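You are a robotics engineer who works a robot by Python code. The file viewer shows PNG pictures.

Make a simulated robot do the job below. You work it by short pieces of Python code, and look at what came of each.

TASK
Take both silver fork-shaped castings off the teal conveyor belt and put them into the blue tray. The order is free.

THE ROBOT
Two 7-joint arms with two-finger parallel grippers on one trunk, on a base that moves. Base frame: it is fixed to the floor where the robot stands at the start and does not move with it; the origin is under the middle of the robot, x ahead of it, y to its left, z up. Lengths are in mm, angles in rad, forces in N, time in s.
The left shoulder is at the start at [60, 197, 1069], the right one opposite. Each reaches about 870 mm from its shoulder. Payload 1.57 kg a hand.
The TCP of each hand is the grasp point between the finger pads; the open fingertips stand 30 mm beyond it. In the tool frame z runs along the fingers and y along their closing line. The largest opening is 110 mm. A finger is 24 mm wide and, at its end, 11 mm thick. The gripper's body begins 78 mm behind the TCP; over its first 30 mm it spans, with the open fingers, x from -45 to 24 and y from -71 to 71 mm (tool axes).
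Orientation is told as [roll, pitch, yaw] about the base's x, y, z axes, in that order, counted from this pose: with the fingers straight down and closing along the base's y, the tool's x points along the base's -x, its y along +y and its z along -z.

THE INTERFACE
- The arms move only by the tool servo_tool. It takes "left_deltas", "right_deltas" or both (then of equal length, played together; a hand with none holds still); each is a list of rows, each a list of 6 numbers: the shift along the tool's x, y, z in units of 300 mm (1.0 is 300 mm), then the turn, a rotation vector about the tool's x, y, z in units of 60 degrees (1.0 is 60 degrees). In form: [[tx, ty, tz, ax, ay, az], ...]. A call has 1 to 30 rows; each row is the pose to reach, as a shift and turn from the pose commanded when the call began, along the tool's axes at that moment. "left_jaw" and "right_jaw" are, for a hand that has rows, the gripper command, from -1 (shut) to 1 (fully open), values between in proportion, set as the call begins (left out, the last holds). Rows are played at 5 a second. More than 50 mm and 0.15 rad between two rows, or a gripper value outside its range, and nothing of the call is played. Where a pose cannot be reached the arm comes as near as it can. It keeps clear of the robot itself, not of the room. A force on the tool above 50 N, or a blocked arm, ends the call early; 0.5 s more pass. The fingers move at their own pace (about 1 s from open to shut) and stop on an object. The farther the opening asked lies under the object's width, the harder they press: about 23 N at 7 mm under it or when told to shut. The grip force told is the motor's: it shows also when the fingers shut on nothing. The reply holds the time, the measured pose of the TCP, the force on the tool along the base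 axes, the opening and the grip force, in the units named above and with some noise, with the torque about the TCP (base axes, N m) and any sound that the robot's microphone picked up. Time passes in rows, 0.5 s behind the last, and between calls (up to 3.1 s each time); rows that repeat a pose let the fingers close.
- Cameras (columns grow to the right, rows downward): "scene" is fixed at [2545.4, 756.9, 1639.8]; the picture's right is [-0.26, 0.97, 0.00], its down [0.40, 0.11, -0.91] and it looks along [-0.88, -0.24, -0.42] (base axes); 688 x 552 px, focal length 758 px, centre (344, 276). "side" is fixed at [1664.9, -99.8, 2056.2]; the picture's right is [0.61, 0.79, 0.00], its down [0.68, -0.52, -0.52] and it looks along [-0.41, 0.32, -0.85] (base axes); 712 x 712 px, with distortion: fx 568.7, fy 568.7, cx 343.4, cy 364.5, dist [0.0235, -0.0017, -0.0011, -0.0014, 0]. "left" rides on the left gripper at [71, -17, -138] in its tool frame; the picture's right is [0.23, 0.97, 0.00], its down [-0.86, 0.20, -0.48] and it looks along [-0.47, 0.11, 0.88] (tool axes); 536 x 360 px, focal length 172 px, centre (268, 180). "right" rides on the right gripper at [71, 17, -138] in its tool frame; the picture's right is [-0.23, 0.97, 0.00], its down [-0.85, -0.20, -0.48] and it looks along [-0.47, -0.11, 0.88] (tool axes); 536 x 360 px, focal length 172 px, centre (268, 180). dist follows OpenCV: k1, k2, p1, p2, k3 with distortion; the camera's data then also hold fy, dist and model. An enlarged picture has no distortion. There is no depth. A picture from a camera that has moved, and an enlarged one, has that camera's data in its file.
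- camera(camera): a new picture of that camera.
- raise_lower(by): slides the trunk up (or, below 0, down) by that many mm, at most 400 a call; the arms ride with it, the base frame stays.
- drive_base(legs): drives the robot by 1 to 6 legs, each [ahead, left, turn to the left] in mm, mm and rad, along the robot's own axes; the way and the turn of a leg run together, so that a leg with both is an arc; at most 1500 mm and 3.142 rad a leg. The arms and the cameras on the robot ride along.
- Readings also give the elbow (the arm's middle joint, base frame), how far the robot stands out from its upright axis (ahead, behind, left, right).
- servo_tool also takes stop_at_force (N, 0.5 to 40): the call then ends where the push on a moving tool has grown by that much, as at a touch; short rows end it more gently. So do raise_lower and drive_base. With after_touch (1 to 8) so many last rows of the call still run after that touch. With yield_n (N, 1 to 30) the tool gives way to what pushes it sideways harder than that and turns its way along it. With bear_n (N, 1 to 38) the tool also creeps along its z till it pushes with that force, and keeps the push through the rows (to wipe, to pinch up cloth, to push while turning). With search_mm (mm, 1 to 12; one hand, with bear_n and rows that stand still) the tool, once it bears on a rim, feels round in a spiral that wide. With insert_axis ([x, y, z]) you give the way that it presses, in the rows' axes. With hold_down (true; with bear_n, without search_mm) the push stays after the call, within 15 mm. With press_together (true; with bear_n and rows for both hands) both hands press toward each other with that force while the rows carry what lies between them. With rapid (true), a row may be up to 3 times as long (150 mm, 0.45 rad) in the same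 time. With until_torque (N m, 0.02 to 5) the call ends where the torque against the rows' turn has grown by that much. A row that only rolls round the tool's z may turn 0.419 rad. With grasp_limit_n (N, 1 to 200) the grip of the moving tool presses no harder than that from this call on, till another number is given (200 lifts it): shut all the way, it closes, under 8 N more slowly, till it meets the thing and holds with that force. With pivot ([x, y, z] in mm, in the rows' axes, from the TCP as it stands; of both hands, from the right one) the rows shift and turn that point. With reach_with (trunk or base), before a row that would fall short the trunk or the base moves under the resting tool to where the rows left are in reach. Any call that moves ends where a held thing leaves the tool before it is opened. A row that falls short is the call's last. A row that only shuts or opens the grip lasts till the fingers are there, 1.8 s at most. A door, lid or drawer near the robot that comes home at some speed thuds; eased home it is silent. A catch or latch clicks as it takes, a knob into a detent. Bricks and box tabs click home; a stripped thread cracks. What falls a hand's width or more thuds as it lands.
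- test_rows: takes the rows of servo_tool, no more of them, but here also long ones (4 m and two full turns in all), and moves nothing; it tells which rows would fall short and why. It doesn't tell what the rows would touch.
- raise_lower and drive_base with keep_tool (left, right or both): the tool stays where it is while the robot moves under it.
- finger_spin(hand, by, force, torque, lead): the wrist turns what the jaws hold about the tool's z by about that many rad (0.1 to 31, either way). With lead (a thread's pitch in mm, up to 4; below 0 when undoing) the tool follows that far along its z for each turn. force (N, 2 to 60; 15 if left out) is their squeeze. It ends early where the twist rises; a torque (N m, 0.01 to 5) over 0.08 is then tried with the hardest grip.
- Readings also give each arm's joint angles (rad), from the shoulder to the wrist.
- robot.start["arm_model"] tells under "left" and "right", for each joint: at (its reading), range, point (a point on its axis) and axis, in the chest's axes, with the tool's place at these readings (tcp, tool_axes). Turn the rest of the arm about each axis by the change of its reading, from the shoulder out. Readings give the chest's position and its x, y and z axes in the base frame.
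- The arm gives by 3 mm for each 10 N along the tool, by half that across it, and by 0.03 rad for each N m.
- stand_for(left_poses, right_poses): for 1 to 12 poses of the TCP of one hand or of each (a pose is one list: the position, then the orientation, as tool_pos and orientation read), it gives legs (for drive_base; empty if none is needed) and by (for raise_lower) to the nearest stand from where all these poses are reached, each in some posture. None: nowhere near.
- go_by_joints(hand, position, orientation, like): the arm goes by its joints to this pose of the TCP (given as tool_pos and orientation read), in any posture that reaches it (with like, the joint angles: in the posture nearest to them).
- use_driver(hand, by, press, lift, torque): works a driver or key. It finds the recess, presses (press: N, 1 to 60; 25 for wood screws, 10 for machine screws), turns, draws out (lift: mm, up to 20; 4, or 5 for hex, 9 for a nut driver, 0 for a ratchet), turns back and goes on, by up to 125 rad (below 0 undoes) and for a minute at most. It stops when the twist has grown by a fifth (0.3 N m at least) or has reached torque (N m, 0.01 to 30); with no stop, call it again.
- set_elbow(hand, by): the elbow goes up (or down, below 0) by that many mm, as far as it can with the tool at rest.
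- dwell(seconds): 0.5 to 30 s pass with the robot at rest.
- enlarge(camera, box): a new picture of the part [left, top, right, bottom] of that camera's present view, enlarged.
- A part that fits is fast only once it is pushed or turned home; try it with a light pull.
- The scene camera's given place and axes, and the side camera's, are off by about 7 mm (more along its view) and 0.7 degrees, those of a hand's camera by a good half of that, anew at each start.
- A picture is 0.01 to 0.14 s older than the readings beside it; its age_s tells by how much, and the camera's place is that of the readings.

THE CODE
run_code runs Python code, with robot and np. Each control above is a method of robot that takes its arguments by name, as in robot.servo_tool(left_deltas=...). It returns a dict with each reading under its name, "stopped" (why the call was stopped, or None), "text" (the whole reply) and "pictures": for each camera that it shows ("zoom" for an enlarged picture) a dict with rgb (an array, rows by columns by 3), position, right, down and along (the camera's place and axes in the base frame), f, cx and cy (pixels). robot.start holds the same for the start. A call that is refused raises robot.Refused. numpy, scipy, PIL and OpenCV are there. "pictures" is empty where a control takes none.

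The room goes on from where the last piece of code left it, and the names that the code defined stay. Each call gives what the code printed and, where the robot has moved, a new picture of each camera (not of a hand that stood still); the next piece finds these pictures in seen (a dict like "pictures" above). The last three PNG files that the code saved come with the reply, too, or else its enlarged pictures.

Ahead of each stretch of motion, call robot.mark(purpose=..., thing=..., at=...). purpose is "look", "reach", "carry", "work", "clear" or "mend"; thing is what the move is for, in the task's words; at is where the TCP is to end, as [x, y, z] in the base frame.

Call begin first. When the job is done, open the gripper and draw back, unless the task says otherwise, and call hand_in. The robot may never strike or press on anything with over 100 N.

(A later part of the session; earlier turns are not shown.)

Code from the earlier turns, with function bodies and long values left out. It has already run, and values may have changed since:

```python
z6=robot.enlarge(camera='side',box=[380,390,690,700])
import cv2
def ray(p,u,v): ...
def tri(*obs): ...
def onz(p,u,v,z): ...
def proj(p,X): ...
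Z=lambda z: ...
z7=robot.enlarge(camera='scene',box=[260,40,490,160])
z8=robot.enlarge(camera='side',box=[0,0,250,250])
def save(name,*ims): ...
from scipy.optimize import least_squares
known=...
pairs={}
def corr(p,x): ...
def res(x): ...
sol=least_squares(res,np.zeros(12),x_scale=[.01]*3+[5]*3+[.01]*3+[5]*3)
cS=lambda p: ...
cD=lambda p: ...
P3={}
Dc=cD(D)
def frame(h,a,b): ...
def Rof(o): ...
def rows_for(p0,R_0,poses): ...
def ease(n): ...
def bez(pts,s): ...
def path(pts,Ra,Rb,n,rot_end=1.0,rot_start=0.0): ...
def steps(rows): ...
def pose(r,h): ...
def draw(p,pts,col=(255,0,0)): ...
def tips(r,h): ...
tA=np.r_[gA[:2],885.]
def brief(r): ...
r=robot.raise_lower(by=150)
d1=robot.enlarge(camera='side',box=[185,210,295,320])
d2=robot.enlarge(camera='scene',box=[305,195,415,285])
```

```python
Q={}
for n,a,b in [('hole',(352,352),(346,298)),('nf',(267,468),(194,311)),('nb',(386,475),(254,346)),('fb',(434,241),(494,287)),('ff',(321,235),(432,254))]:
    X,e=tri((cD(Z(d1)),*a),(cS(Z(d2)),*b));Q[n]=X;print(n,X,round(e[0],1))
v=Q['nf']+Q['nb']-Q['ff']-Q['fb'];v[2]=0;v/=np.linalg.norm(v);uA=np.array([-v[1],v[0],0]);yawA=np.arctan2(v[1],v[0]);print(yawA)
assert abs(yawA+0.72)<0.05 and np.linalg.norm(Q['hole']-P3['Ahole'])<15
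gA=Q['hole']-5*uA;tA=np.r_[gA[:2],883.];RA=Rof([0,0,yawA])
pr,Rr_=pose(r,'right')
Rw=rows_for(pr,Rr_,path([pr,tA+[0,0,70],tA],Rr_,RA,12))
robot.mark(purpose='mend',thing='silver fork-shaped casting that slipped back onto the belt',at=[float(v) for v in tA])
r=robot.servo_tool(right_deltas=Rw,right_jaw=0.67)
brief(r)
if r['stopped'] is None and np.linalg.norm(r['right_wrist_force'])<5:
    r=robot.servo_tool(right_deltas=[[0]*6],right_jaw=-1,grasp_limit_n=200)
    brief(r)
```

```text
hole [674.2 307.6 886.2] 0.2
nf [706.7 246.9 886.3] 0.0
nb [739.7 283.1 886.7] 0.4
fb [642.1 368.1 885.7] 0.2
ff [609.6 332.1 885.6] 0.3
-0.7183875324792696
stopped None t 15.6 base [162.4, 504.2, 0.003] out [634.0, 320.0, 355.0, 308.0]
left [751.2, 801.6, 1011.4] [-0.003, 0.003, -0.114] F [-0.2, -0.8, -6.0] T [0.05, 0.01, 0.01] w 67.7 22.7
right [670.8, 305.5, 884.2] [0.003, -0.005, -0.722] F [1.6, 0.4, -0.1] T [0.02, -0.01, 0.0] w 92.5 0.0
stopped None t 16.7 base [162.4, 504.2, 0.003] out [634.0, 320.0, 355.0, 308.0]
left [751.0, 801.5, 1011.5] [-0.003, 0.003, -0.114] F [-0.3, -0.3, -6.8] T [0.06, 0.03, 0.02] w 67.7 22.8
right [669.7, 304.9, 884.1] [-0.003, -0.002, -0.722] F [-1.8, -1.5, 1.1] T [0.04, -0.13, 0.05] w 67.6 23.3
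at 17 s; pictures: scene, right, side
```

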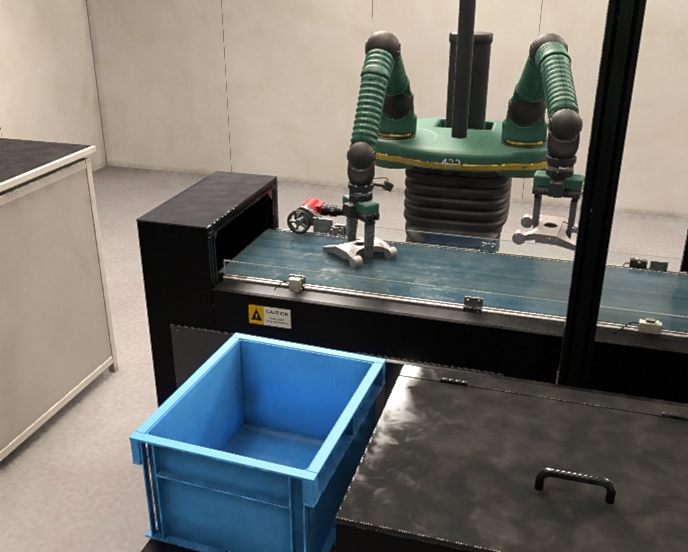

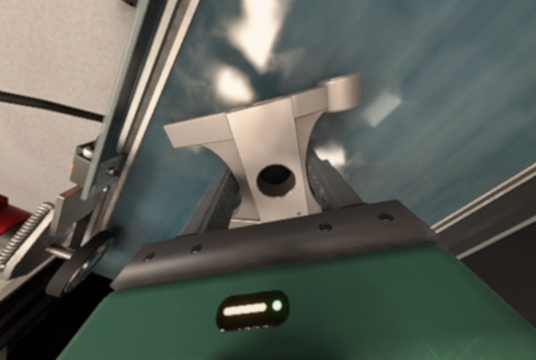

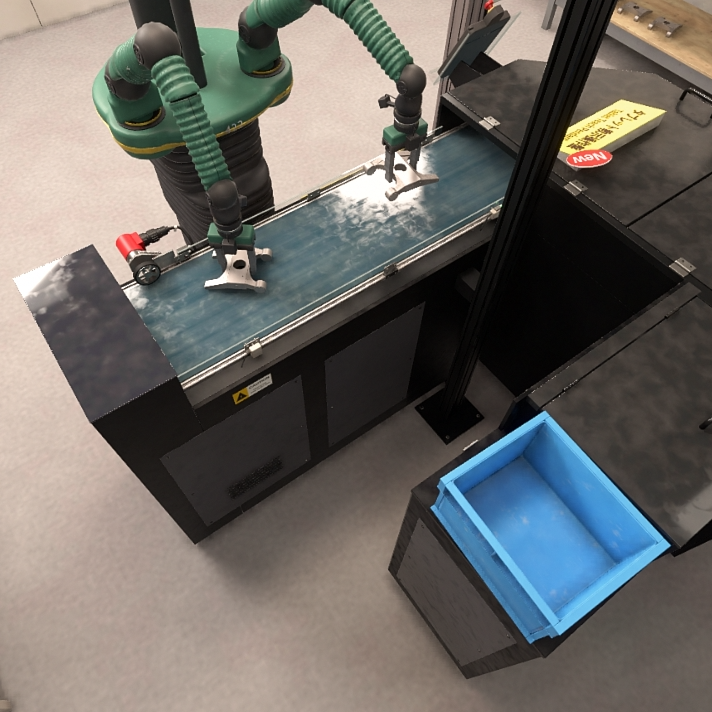

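```python
ref_R=seen['right']['rgb'].copy()
e0=robot.enlarge(camera='right',box=[150,55,390,235])
pr,Rr_=pose(r,'right');zA_grip=pr[2]
Rw=rows_for(pr,Rr_,path([pr,pr+[0,0,25]],Rr_,Rr_,5));Rw+=[Rw[-1]]*4
robot.mark(purpose='mend',thing='silver fork-shaped casting that slipped',at=[float(v) for v in pr+[0,0,25]])
r=robot.servo_tool(right_deltas=Rw)
print(r['text'])
e1=robot.enlarge(camera='right',box=[150,55,390,235]);e2=robot.enlarge(camera='scene',box=[305,190,415,280])
save('a.png',Z(e0)['rgb'],Z(e1)['rgb']);save('b.png',Z(e2)['rgb'])
```

```text
time_s: 18.6
left_tool_pos: [751.7, 801.2, 1011.3]
left_orientation: [-0.003, 0.003, -0.114]
left_wrist_force: [-1.1, -0.1, -7.2]
left_mean force: [-0.27, 0.19, -7.14]
left_wrist_torque: [0.05, -0.03, 0.01]
left_gripper_width: 67.7
left_grip_force: 22.6
left_joint angles: [0.18, 0.792, -0.014, 1.304, 0.012, 1.045, -0.311]
left_elbow: [465.9, 745.1, 1383.0]
right_tool_pos: [668.5, 305.2, 909.3]
right_orientation: [0.006, 0.001, -0.722]
right_wrist_force: [-0.3, 0.2, -8.0]
right_mean force: [-0.05, 0.23, -7.34]
right_wrist_torque: [-0.03, 0.07, -0.01]
right_gripper_width: 67.5
right_grip_force: 22.9
right_joint angles: [-0.033, 0.752, -0.056, 1.803, 0.084, 0.581, 0.646]
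right_elbow: [461.0, 313.2, 1394.8]
right joints allow a turn about the tool's z of: [2.793, -4.538]
trunk travel left (down, up): [-685.0, 305.0]
robot x, y, heading: [162.4, 504.2, 0.003]
stands out: [634.0, 320.0, 355.0, 308.0]
chest position: [169.3, 505.2, 1189.9]
chest axes: [[1.0, 0.0014, -0.0048], [-0.0014, 1.0, -0.0006], [0.0048, 0.0006, 1.0]]
at 19 s; pictures: scene, right, side, a.png, b.png
```

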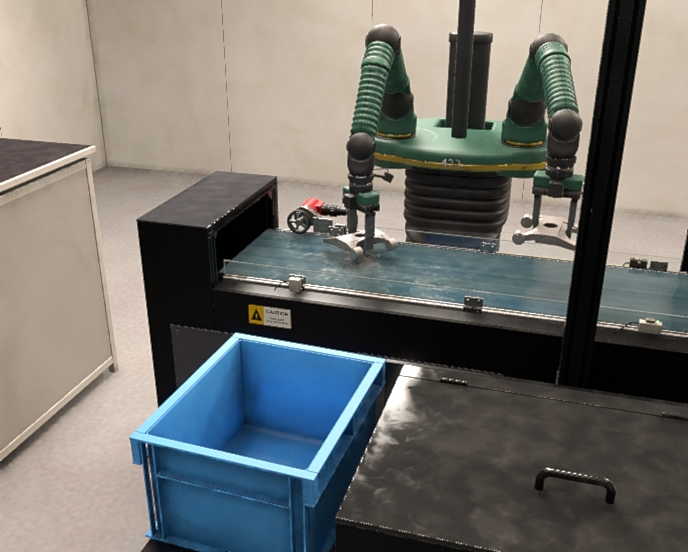

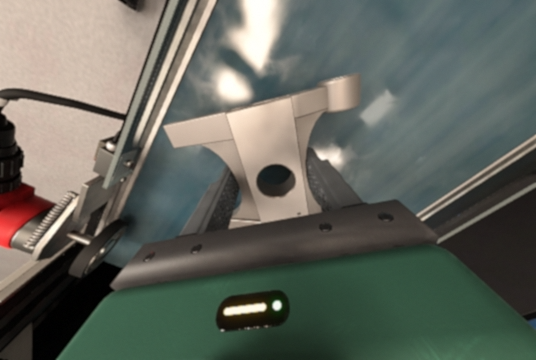

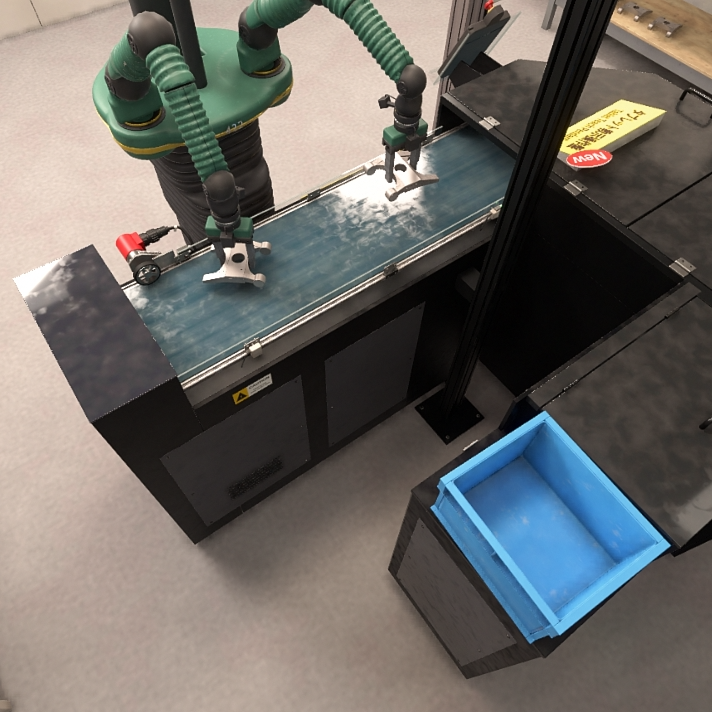

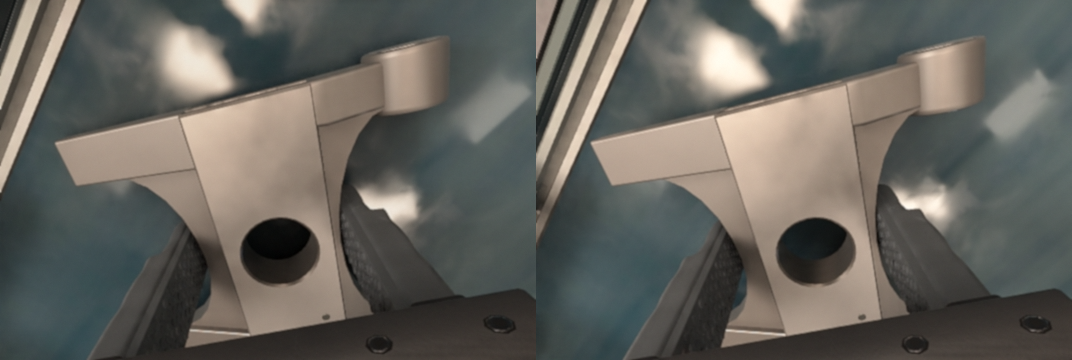

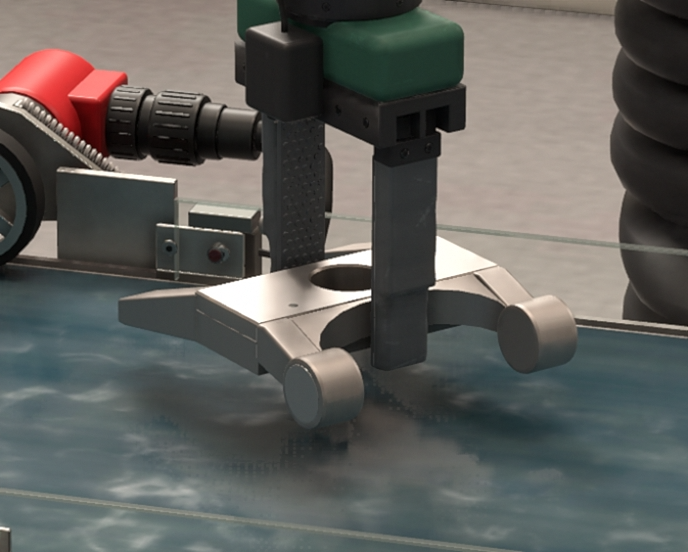

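```python
pl,Rl=pose(r,'left');pr,Rr_=pose(r,'right')
cL=np.array([650,694,1110.]);cR=np.array([650,314,1110.])
RL=Rof([0,0,np.pi/2]);RR=Rof([0,0,-np.pi/2])
n=19
L=rows_for(pl,Rl,path([pl,(pl+cL)/2+[0,0,30],cL],Rl,RL,n))
Rw=rows_for(pr,Rr_,path([pr,pr+[0,0,120],cR],Rr_,RR,n,1.0,0.2))
print(steps(L),steps(Rw))
t=robot.test_rows(left_deltas=L,right_deltas=Rw);print(t['text'])
if 'every row is in reach' in t['text']:
    robot.mark(purpose='carry',thing='both silver fork-shaped castings',at=[float(v) for v in cR])
    r=robot.servo_tool(left_deltas=L,right_deltas=Rw)
    print(r['text'])
```

```text
(np.float64(14.9), np.float64(0.139)) (np.float64(16.7), np.float64(0.088))
every row is in reach
time_s: 23.8
left_tool_pos: [647.0, 695.4, 1109.3]
left_orientation: [0.0, -0.004, 1.569]
left_wrist_force: [0.5, 0.8, -6.6]
left_wrist_torque: [-0.03, 0.03, -0.01]
left_gripper_width: 67.7
left_grip_force: 22.7
left_joint angles: [-0.316, 0.337, -0.36, 1.756, 0.129, 1.07, 1.48]
left_elbow: [353.2, 672.6, 1475.9]
right_tool_pos: [649.7, 314.3, 1108.5]
right_orientation: [-0.002, 0.0, -1.564]
right_wrist_force: [-0.2, 0.0, -6.7]
right_wrist_torque: [0.07, 0.06, -0.03]
right_gripper_width: 67.5
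right_grip_force: 23.2
right_joint angles: [-0.258, 0.34, -0.298, 1.745, 0.112, 1.072, 1.487]
right_elbow: [359.2, 333.2, 1475.5]
left joints allow a turn about the tool's z of: [4.712, -1.571]
right joints allow a turn about the tool's z of: [1.571, -5.411]
trunk travel left (down, up): [-685.0, 305.0]
robot x, y, heading: [162.4, 504.2, 0.003]
stands out: [543.0, 321.0, 308.0, 308.0]
chest position: [167.9, 504.6, 1189.0]
chest axes: [[1.0, 0.0014, -0.0038], [-0.0014, 1.0, -0.0001], [0.0038, 0.0001, 1.0]]
at 24 s; pictures: scene, right, left, side
```

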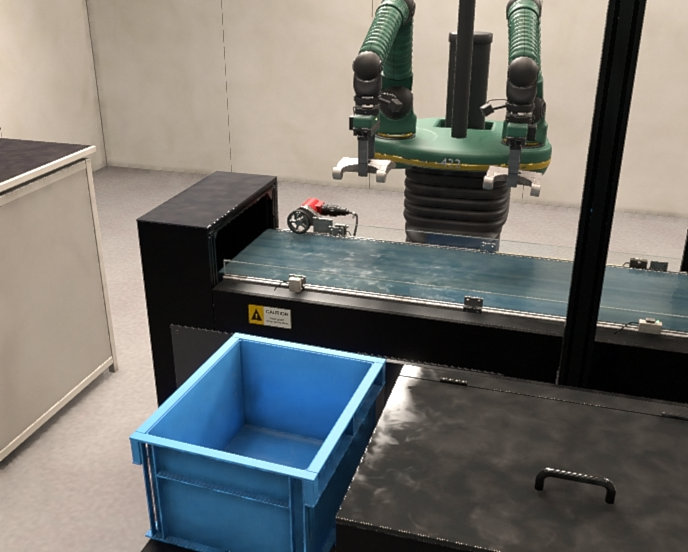

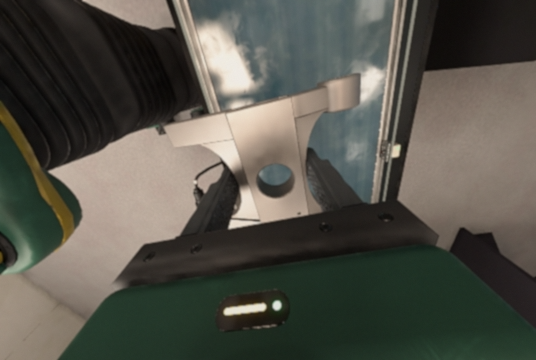

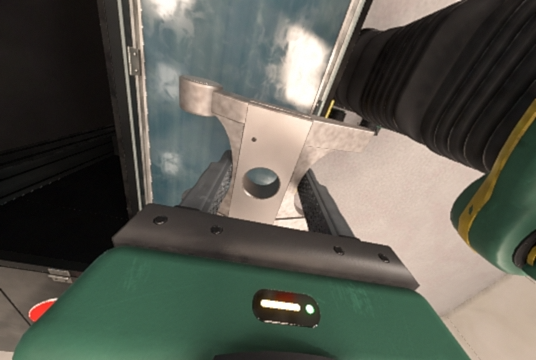

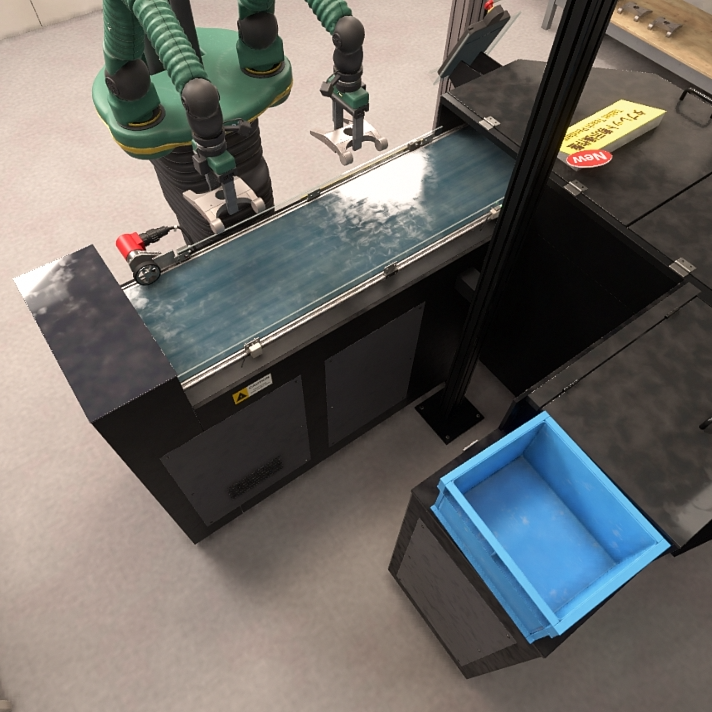

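```python
def leg(a,b):
    th=b[2]-a[2];c,s=np.cos(a[2]),np.sin(a[2]);d=np.array([[c,s],[-s,c]])@(np.array(b[:2])-np.array(a[:2]))
    V=np.eye(2) if abs(th)<1e-6 else np.array([[np.sin(th),-(1-np.cos(th))],[1-np.cos(th),np.sin(th)]])/th
    v=np.linalg.solve(V,d);return [float(v[0]),float(v[1]),float(th)]
lg=leg(r['robot x, y, heading'],[120,-508,-0.032]);print(lg)
robot.mark(purpose='carry',thing='both silver fork-shaped castings',at=[1645,402,1110])
r=robot.drive_base(legs=[lg]);brief(r)
h1=robot.enlarge(camera='scene',box=[60,280,260,460])
```

```text
[-27.720571958254617, -1012.7600649660519, -0.035]
stopped None t 29.5 base [136.0, -498.8, -0.013] out [543.0, 318.0, 281.0, 280.0]
left [618.6, -310.6, 1109.6] [0.002, -0.004, 1.56] F [0.0, -0.1, -6.8] T [-0.01, 0.07, 0.0] w 67.7 23.0
right [618.6, -691.6, 1109.3] [-0.002, -0.004, -1.579] F [-0.4, 0.3, -7.5] T [0.04, 0.04, -0.01] w 67.5 22.6
at 29 s; pictures: scene, right, left, side, 059_zoom.png
```

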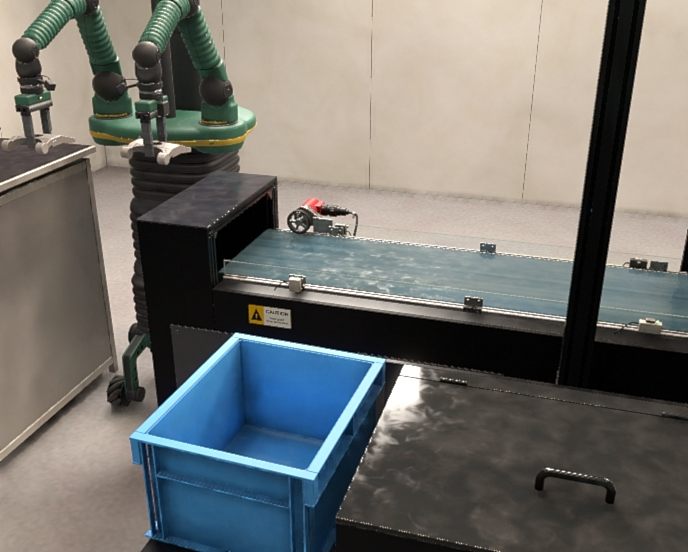

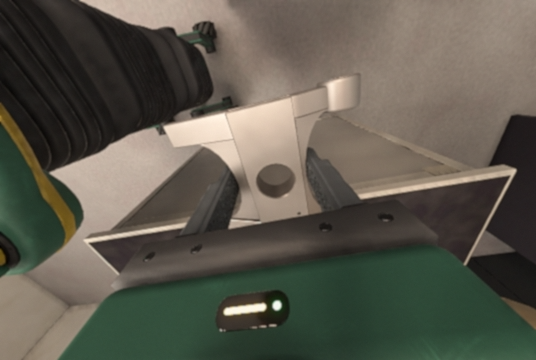

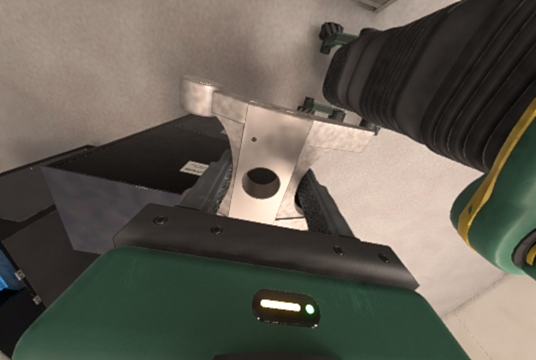

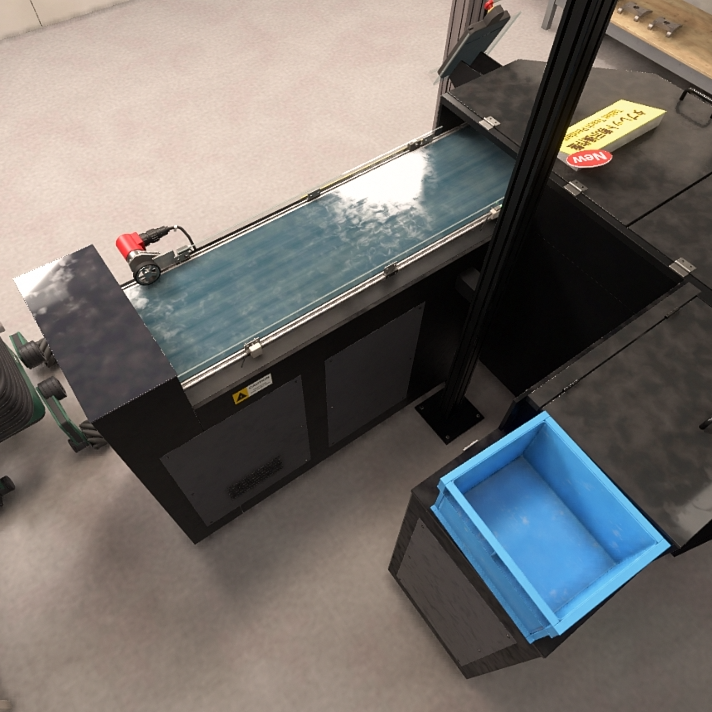

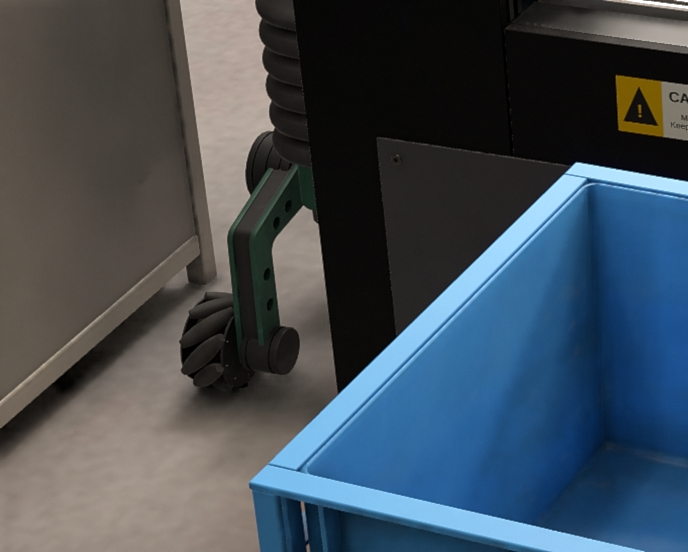

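```python
Rc=seen['right'];Lc=seen['left']
print('dark floor',[onz(Rc,*a,0) for a in [(511,115),(535,117),(490,163)]])
print('cab top',[onz(Rc,*a,938) for a in [(84,239),(515,168),(470,258)]])
print('hood',[onz(Lc,*a,1005) for a in [(39,166),(170,192)]],[onz(Lc,*a,0) for a in [(190,114)]])
k1=robot.enlarge(camera='right',box=[386,60,536,200]);k2=robot.enlarge(camera='right',box=[386,190,536,340])
for z in (0,500,1000): print(z,[onz(Dc,*a,z) for a in [(0,711),(200,711),(400,711),(600,711),(711,711)]])
print('R view floor',[onz(Rc,*a,0) for a in [(535,0),(535,60),(535,110)]])
```

```text
dark floor [array([ 2214. , -1185.1,     0. ]), array([ 2380.4, -1239. ,     0. ]), array([ 2205.4, -1549.8,     0. ])]
cab top [array([ 102.9, -839.3,  938. ]), array([1076.9, -873.3,  938. ]), array([ 1075.5, -1151.6,   938. ])]
hood [array([ 959.2, -198.3, 1005. ]), array([ 763.2, -193.5, 1005. ])] [array([1119.8,  -98.6,    0. ])]
0 [array([1022.4, -911.5,    0. ]), array([1393.4, -432.8,    0. ]), array([1765.8,   54.6,    0. ]), array([2135.3,  545.4,    0. ]), array([2337.8,  817.1,    0. ])]
500 [array([1178.6, -714. ,  500. ]), array([1459.4, -351.7,  500. ]), array([1741.3,   17.3,  500. ]), array([2021. ,  388.7,  500. ]), array([2174.2,  594.4,  500. ])]
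1000 [array([1334.8, -516.5, 1000. ]), array([1525.4, -270.5, 1000. ]), array([1716.8,  -20.1, 1000. ]), array([1906.6,  232.1, 1000. ]), array([2010.7,  371.7, 1000. ])]
R view floor [array([2093.3, -567.9,    0. ]), array([2221.1, -866.7,    0. ]), array([ 2358.3, -1187.3,     0. ])]
at 29 s; pictures: 061_zoom.png, 062_zoom.png
```

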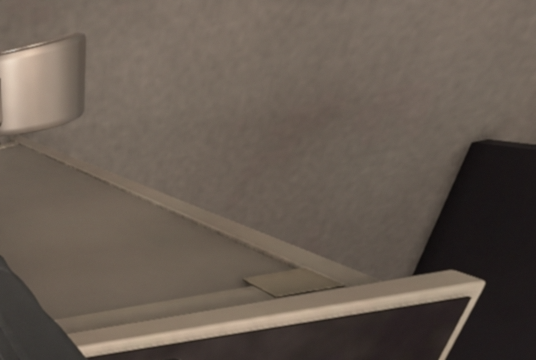

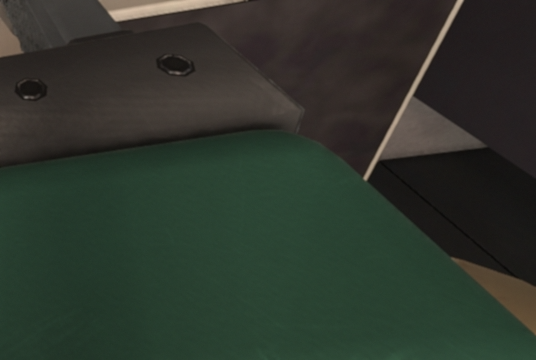

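```python
C=(P3['Tc1']+P3['Tc2']+P3['Tc3']+P3['Tc4'])/4
ex=(P3['Tc3']+P3['Tc4']-P3['Tc1']-P3['Tc2']);ex[2]=0;ex/=np.linalg.norm(ex);ey=np.array([-ex[1],ex[0],0]);phi=np.arctan2(ey[1],ey[0])
stand=[*(C-525*ey)[:2],phi];print(C,phi,stand)
a0=r['robot x, y, heading'];a1=[1300,-548,-0.032]
legs=[leg(a0,a1),leg(a1,stand)];print(legs)
def sim(a,lg,n=60):
    a=np.array(a,float);out=[]
    for i in range(n):
        th=a[2]+lg[2]/n/2;c,s=np.cos(th),np.sin(th)
        a=a+[(c*lg[0]-s*lg[1])/n,(s*lg[0]+c*lg[1])/n,lg[2]/n];out.append(a)
    return out
def seg(a,b):return np.linspace(a,b,60)
obs={'conv':np.vstack([seg([497,-184],[957,-198]),seg([957,-198],[990,500])]),'cab':seg([103,-840],[1077,-874]),'ped':np.vstack([seg([1421,280],[1828,265]),seg([1477,280],[1792,255])]),'dark':seg([2214,-1185],[2800,-1200])}
for i,(a,lg) in enumerate(zip((a0,a1),legs)):
    for k,P in obs.items():
        m=1e9
        for p in sim(a,lg):
            c,s=np.cos(p[2]),np.sin(p[2]);q=(P-p[:2])@np.array([[c,-s],[s,c]])
            d=np.linalg.norm(np.maximum(np.abs(q)-[320,286],0),axis=1).min();m=min(m,d)
        print(i,k,round(m))
```

```text
[1645.   402.2 1024.1] 1.493717890358813 [np.float64(1604.6039856627046), np.float64(-121.24827975156973), np.float64(1.493717890358813)]
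[[1164.8298024315973, -23.000102459012886, -0.019000000000000003], [564.8866509177348, 126.33580457986851, 1.5257178903588131]]
0 conv 34
0 cab 47
0 ped 539
0 dark 693
1 conv 69
1 cab 19
1 ped 66
1 dark 641
at 29 s; pictures: none, as the robot has not moved
```

```python
a1=[1420,-553,-0.032]
legs=[leg(a0,a1),leg(a1,stand)];print(legs);ok=True
for i,(a,lg) in enumerate(zip((a0,a1),legs)):
    for k,P in obs.items():
        m=1e9
        for p in sim(a,lg):
            c,s=np.cos(p[2]),np.sin(p[2]);q=(P-p[:2])@np.array([[c,-s],[s,c]])
            d=np.linalg.norm(np.maximum(np.abs(q)-[320,286],0),axis=1).min();m=min(m,d)
        print(i,k,round(m));ok&=m>30
if ok:
    robot.mark(purpose='carry',thing='both silver fork-shaped castings',at=[1645,402,1110])
    r=robot.drive_base(legs=legs);print(r['text'])
```

```text
[[1284.9137254752652, -25.29909927472685, -0.019000000000000003], [469.92589753578915, 218.8782626357221, 1.5257178903588131]]
0 conv 34
0 cab 46
0 ped 534
0 dark 589
1 conv 165
1 cab 50
1 ped 66
1 dark 570
time_s: 39.8
left_tool_pos: [1433.0, 397.1, 1109.1]
left_orientation: [0.0, -0.004, 3.079]
left_wrist_force: [0.2, 0.4, -7.8]
left_wrist_torque: [-0.08, -0.03, 0.02]
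left_gripper_width: 67.7
left_grip_force: 22.1
left_joint angles: [-0.316, 0.335, -0.36, 1.754, 0.129, 1.072, 1.48]
left_elbow: [1438.1, 101.9, 1468.8]
right_tool_pos: [1814.6, 375.3, 1109.3]
right_orientation: [-0.002, -0.005, -0.061]
right_wrist_force: [0.6, 0.2, -7.4]
right_wrist_torque: [-0.02, 0.03, -0.03]
right_gripper_width: 67.5
right_grip_force: 23.1
right_joint angles: [-0.264, 0.339, -0.302, 1.747, 0.108, 1.07, 1.501]
right_elbow: [1775.4, 83.5, 1471.3]
trunk travel left (down, up): [-685.0, 305.0]
robot x, y, heading: [1593.5, -99.2, 1.51]
stands out: [542.0, 316.0, 302.0, 299.0]
chest position: [1593.0, -93.8, 1189.3]
chest axes: [[0.0603, 0.9982, -0.0036], [-0.9982, 0.0603, 0.0005], [0.0007, 0.0036, 1.0]]
cut short: leg 2
at 40 s; pictures: scene, right, left, side
```

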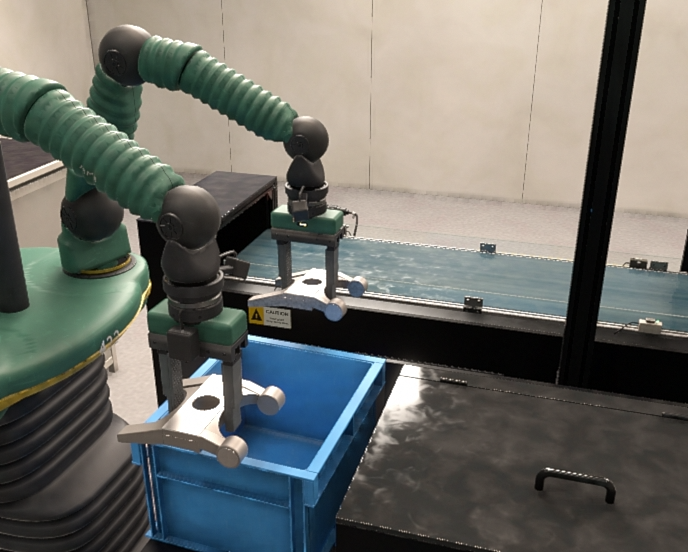

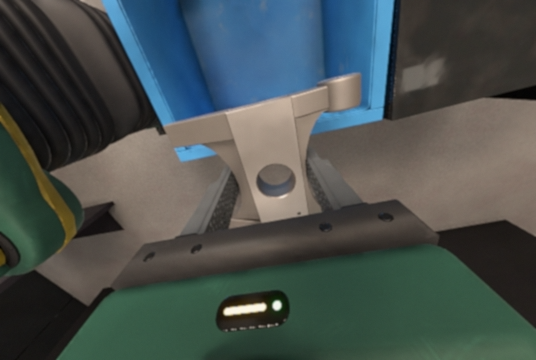

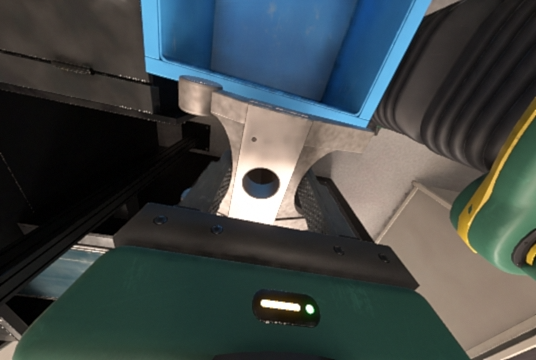

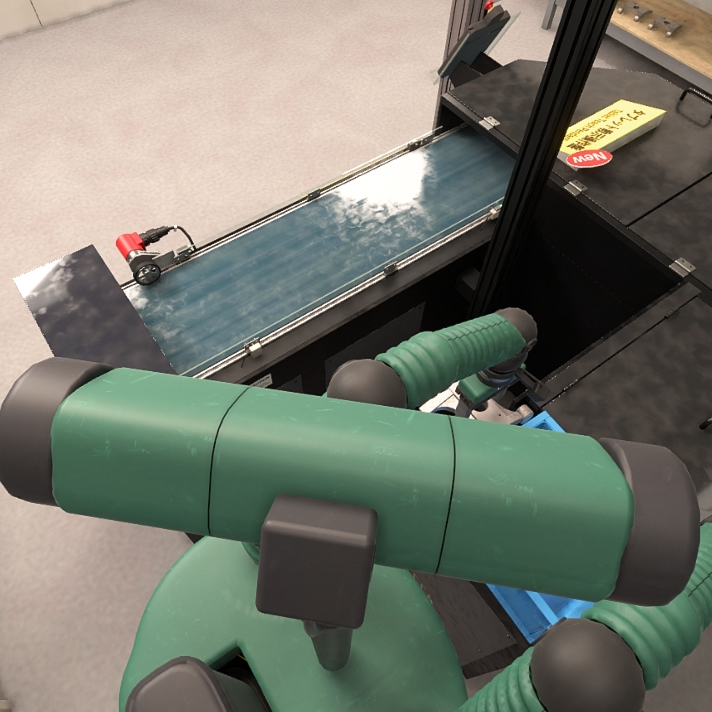

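```python
print(r['stopped'],[k for k in r if not k.startswith(('left','right'))])
m1=robot.enlarge(camera='scene',box=[240,225,380,345]);m2=robot.enlarge(camera='scene',box=[105,340,295,490]);m3=robot.enlarge(camera='scene',box=[270,340,410,510])
print('tray c2,c3 expected',proj(cS(Z(m3)),P3['Tc2']),proj(cS(Z(m3)),P3['Tc3']))
```

```text
None ['stopped', 'text', 'time_s', 'trunk travel left (down, up)', 'robot x, y, heading', 'stands out', 'chest position', 'chest axes', 'cut short', 'pictures']
tray c2,c3 expected [492.2  63. ] [260.8 454.1]
at 40 s; pictures: 065_zoom.png, 066_zoom.png, 067_zoom.png
```

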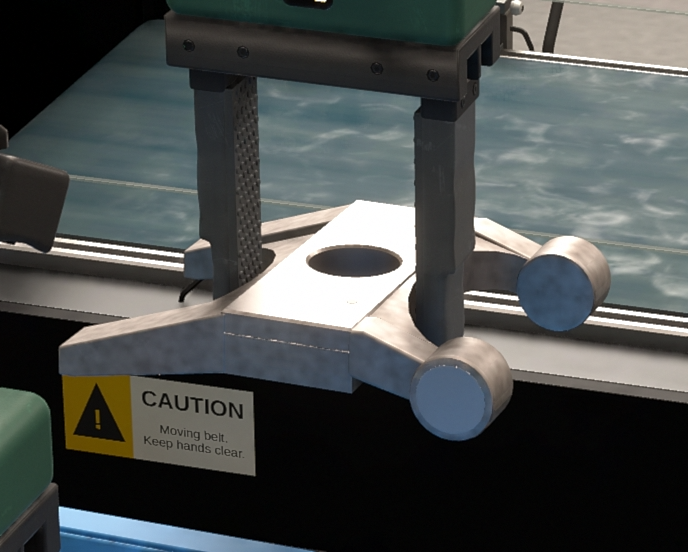

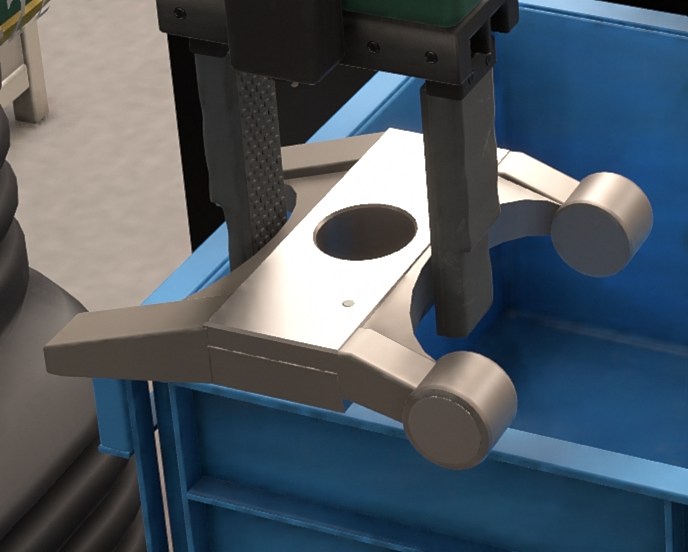

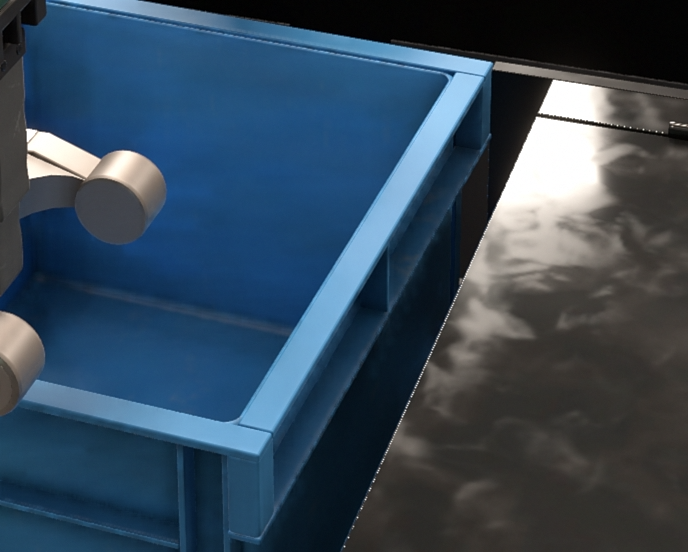

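```python
def up(p,box,k=4):
    return cv2.resize(p['rgb'][box[1]:box[3],box[0]:box[2]],None,fx=k,fy=k,interpolation=cv2.INTER_CUBIC)
Lt=seen['left'];Rt=seen['right']
save('a.png',up(Lt,[120,0,440,230]));save('b.png',up(Rt,[90,0,410,230]))
```

```text
at 40 s; pictures: a.png, b.png
```

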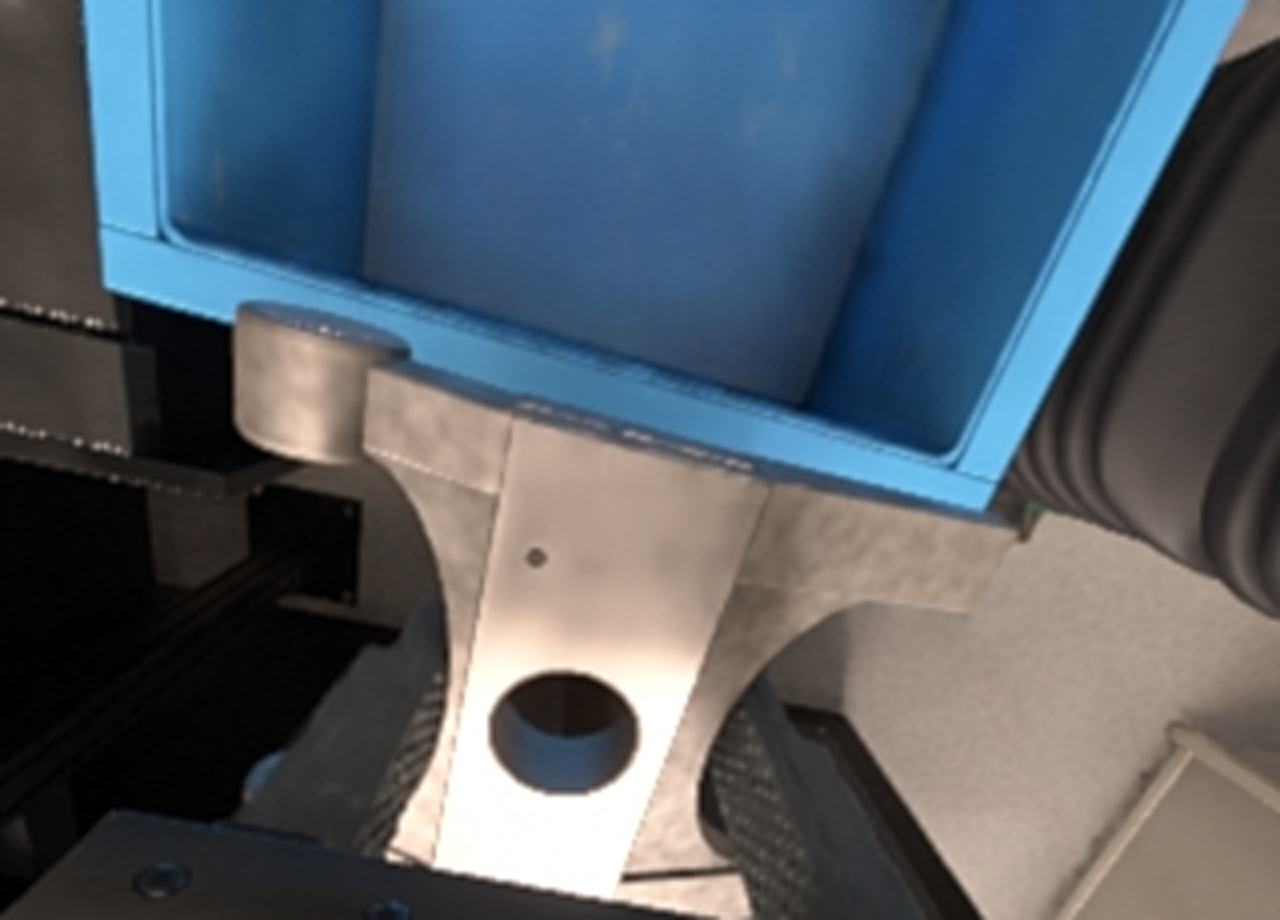

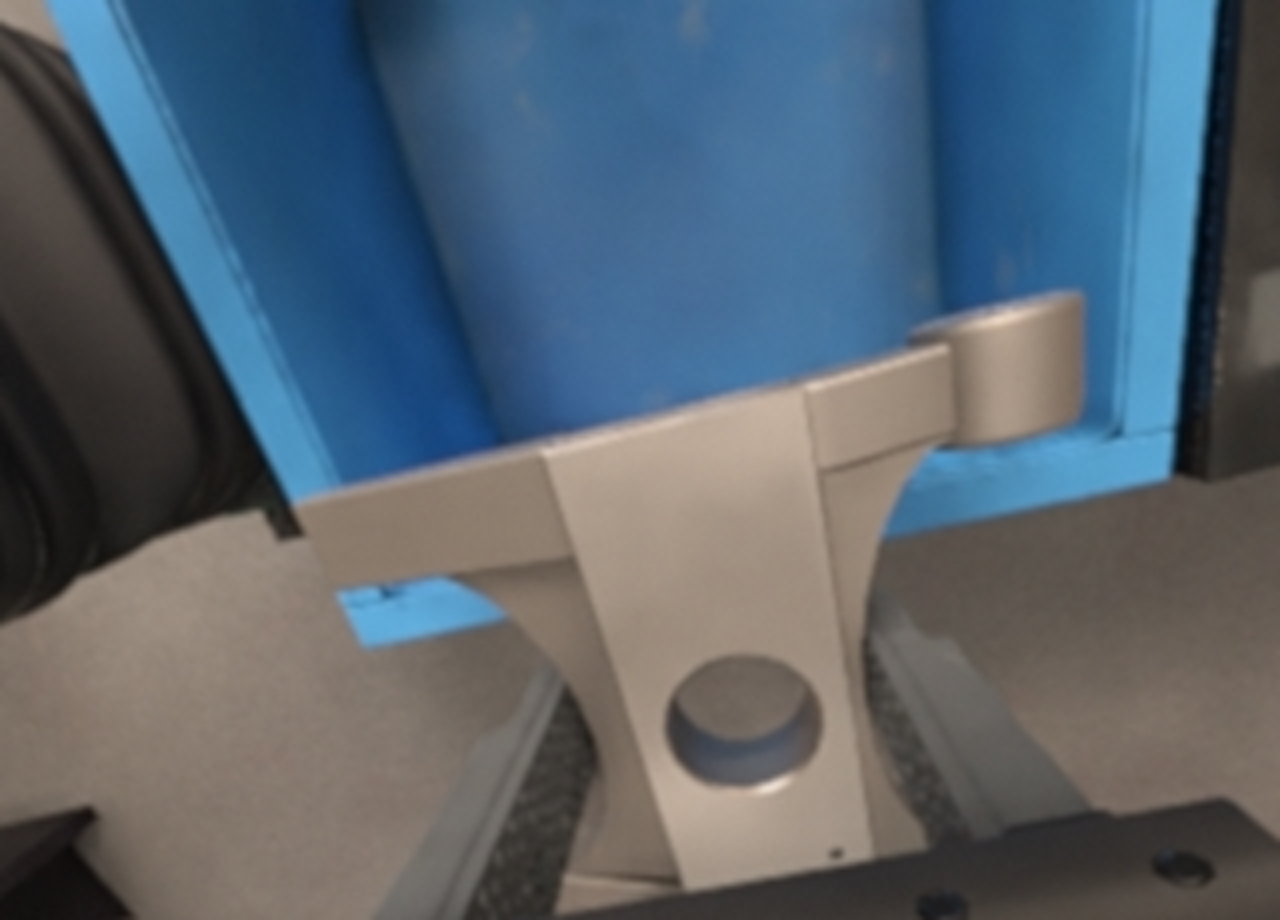

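```python
PLt,RLt=pose(r,'left');PRt,RRt=pose(r,'right')
uL=lambda u,v:(120+u/4,v/4);uR=lambda u,v:(90+u/4,v/4)
# free-point bundle: name -> list of (camera, picture, uv, sigma_px)
O={}
def add(n,cam,p,uv,s):O.setdefault(n,[]).append((cam,p,uv,s))
for n,(p,a,q,b) in pairs.items(): add(n,'side',p,a,1.2);add(n,'scene',q,b,1.2)
add('Tc1','left',Lt,uL(984,512),.5);add('Tc2','left',Lt,uL(105,290),.5);add('Tc3','right',Rt,uR(1170,476),.5);add('Tc4','right',Rt,uR(366,648),.5)
add('Ti1','left',Lt,uL(955,468),.5);add('Ti2','left',Lt,uL(162,240),.5);add('Ti3','right',Rt,uR(1120,436),.5);add('Ti4','right',Rt,uR(392,595),.8)
for n,a in zip(('Ti1','Ti2','Ti3','Ti4'),[(166,209),(380,69),(640,351),(413,533)]):add(n,'side',Z(z6),a,1.5)
add('Ti2','scene',Z(m3),(454,72),1.5);add('Ti3','scene',Z(m3),(238,425),1.5)
add('Tc2','scene',Z(m3),(493,62),1.5);add('Tc3','scene',Z(m3),(260,454),1.5)
for n,a,b in [('hole',(564,733),(354,260)),('pin',(536,557),(352,300)),('cb',(514,414),(351,328)),('cf',(770,483),(223,312))]:
    add('L'+n,'left',Lt,uL(*a),.5);add('L'+n,'scene',Z(m1),b,1.5)
for n,a,b in [('hole',(744,722),(365,232)),('pin',(836,853),(348,303)),('cb',(805,393),(510,151)),('cf',(545,457),(390,128))]:
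    add('R'+n,'right',Rt,uR(*a),.5);add('R'+n,'scene',Z(m2),b,1.5)
names=list(O);X0=np.array([tri(*[((cS(p) if c=='scene' else cD(p) if c=='side' else p),*uv) for c,p,uv,s in O[n]])[0] for n in names])
cams=['scene','side','left','right']
def res2(x):
    c={k:x[6*i:6*i+6] for i,k in enumerate(cams)};X=dict(zip(names,x[24:].reshape(-1,3)));out=[]
    for cam,p,uv,K in known:
        o,d=ray(corr(p,c[cam]),*uv);out+=list(np.cross(K+[-1,0,1]-o,d))
    for n in names:
        for cam,p,uv,s in O[n]: out+=list((proj(corr(p,c[cam]),X[n])-uv)/s)
    for k in cams:
        f=1 if k in('scene','side') else .6
        out+=list(c[k][:3]/(.008*f))+list(c[k][3:]/(6*f))
    out+=list((RLt.T@(X['Lhole']-PLt)-[0,-4.5,-2])/1.5)+list((RRt.T@(X['Rhole']-PRt)-[0,4.5,-1.5])/1.5)
    zs=np.array([X[n][2] for n in names if n[0]=='T']);out+=list((zs-zs.mean())/.5)
    return np.array(out)
s2=least_squares(res2,np.r_[sol.x,np.zeros(12),X0.ravel()],x_scale=np.r_[([.01]*3+[5]*3)*4,np.ones(X0.size)*5])
X=dict(zip(names,s2.x[24:].reshape(-1,3)));print('rms',np.sqrt(np.mean(s2.fun**2)))
cc={k:s2.x[6*i:6*i+6] for i,k in enumerate(cams)}
for k in cams:print(k,cc[k][:3]*1000,cc[k][3:])
for n in names:
    if n[0]=='T':print(n,X[n])
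    if n[0]=='L':print(n,RLt.T@(X[n]-PLt))
    if n[0]=='R':print(n,RRt.T@(X[n]-PRt))
C=np.mean([X[n] for n in names if n[0]=='T'],0)
ex=X['Tc3']+X['Tc4']-X['Tc1']-X['Tc2'];ex[2]=0;ex/=np.linalg.norm(ex);ey=np.array([-ex[1],ex[0],0]);tyaw=np.arctan2(ex[1],ex[0]);print(C,tyaw)
T=lambda P:np.array([(P-C)@ex,(P-C)@ey,P[2]])
for n in names:
    if n[0]=='T':print(n,T(X[n]))
Lk=corr(Lt,cc['left']);Rk=corr(Rt,cc['right']);Dk=corr(Z(z6),cc['side']);Sk=corr(Z(m3),cc['scene'])
print('inner lip',T(onz(Lk,*uL(220,246),C[2])),T(onz(Lk,*uL(900,446),C[2])),T(onz(Sk,150,402,C[2])))
for z in (835,845,855):
    print(z,'L',T(onz(Lk,*uL(372,150),z)),T(onz(Lk,*uL(860,250),z)),'R',T(onz(Rk,*uR(935,200),z)),T(onz(Rk,*uR(440,260),z)),'side',T(onz(Dk,329,149,z)),T(onz(Dk,544,399,z)),'scene',T(onz(Sk,36,275,z)),T(onz(Sk,290,332,z)))
print('boss faces',RLt.T@(onz(corr(Z(m1),cc['scene']),450,402,X['Lhole'][2]-18.5)-PLt),RRt.T@(onz(corr(Z(m2),cc['scene']),444,431,X['Rhole'][2]-18.5)-PRt))
```

```text
rms 0.48915036516214316
scene [-1.3 13.9 -9.3] [ 1.3 -8.8 -2.5]
side [4.6 4.1 6.8] [ 5.8 -1.4 -0.6]
left [ 5.   0.5 -4.7] [ 1.6  0.4 -1.8]
right [ 0.2  1.  -2.7] [-2.4 -1.6 -0.5]
Tc1 [1480.9  278.  1022.5]
Tc2 [1499.5  545.8 1022.2]
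Tc3 [1816.5  520.7 1022.4]
Tc4 [1794.8  252.6 1022.4]
Ti1 [1493.1  292.8 1022.3]
Ti2 [1513.7  528.9 1022.1]
Ti3 [1800.9  506.8 1022. ]
Ti4 [1781.6  269.  1022.1]
Lhole [-2.2 -5.6 -3.8]
Lpin [ 36.6 -19.2  -7. ]
Lcb [ 60.8 -27.7  -8.1]
Lcf [59.7 20.5 -6.6]
Rhole [ 0.4  5.2 -1.7]
Rpin [-40.5  20.   -2.6]
Rcb [63.4 30.1 -2.6]
Rcf [ 64.  -18.3  -2.7]
[1647.6  399.3 1022.2] -0.0800627522526068
Tc1 [-156.5 -134.2 1022.5]
Tc2 [-159.3  134.2 1022.2]
Tc3 [ 158.6  134.5 1022.4]
Tc4 [ 158.4 -134.5 1022.4]
Ti1 [-145.5 -118.5 1022.3]
Ti2 [-143.9  118.5 1022.1]
Ti3 [ 144.2  119.4 1022. ]
Ti4 [ 144.  -119.2 1022.1]
inner lip [-141.4  102.9 1022.2] [-144.   -99.4 1022.2] [ 143.3   81.5 1022.2]
835 L [-87.1 119.5 835. ] [ -68.4 -120.1  835. ] R [ 57.  121.3 835. ] [  28.5 -121.5  835. ] side [-143.7  126.4  835. ] [141.6 125.6 835. ] scene [-159.8 -126.8  835. ] [-157.6   25.7  835. ]
845 L [-88.3 116.6 845. ] [ -70.2 -117.3  845. ] R [ 57.9 118.5 845. ] [  30.1 -118.4  845. ] side [-142.   121.3  845. ] [141.  120.5 845. ] scene [-147. -120.  845.] [-144.8   30.6  845. ]
855 L [-89.6 113.7 855. ] [ -71.9 -114.4  855. ] R [ 58.8 115.6 855. ] [  31.6 -115.4  855. ] side [-140.3  116.2  855. ] [140.3 115.4 855. ] scene [-134.2 -113.2  855. ] [-132.    35.5  855. ]
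boss faces [ 61.7 -64.6  14.4] [-69.   67.7  17.1]
at 40 s; pictures: none, as the robot has not moved
```

```python
W=lambda a,b,z:np.r_[(C+a*ex+b*ey)[:2],z]
RLp=Rof([0,0,tyaw+np.pi]);RRp=Rof([0,0,tyaw])
pl,Rl=pose(r,'left');hL=W(-69.5,-19,1066)
L=rows_for(pl,Rl,path([pl,W(-69.5,-19,1112),hL],Rl,RLp,9))
t=robot.test_rows(left_deltas=L+rows_for(pl,Rl,[(W(-69.5,-19,z),RLp) for z in(1000,940,870)]));print(t['text'],steps(L))
if 'every row is in reach' in t['text']:
    robot.mark(purpose='carry',thing='first silver fork-shaped casting into the blue tray',at=[float(v) for v in W(-69.5,-19,880)])
    r=robot.servo_tool(left_deltas=L);brief(r)
    print(T(pose(r,'left')[0]))
    n1=robot.enlarge(camera='scene',box=[220,260,390,400])
    p=robot.camera(camera='left')['pictures']['left'];pr_=robot.camera(camera='right')['pictures']['right']
    pts=[X[n] for n in names if n[0]=='T']
    save('a.png',cv2.resize(draw(corr(p,cc['left']),pts),None,fx=2,fy=2));save('b.png',Z(n1)['rgb'])
```

```text
every row is in reach (np.float64(28.1), np.float64(0.003))
stopped None t 42.6 base [1593.4, -99.3, 1.51] out [543.0, 316.0, 302.0, 299.0]
left [1577.8, 383.9, 1066.6] [-0.002, 0.0, 3.064] F [0.8, 0.7, -6.8] T [-0.04, -0.05, 0.0] w 67.7 23.1
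right [1815.0, 375.6, 1108.9] [-0.001, -0.004, -0.064] F [0.0, -0.7, -7.4] T [0.0, 0.0, -0.01] w 67.5 23.0
[ -68.4  -20.9 1066.6]
at 43 s; pictures: scene, left, side, a.png, b.png
```

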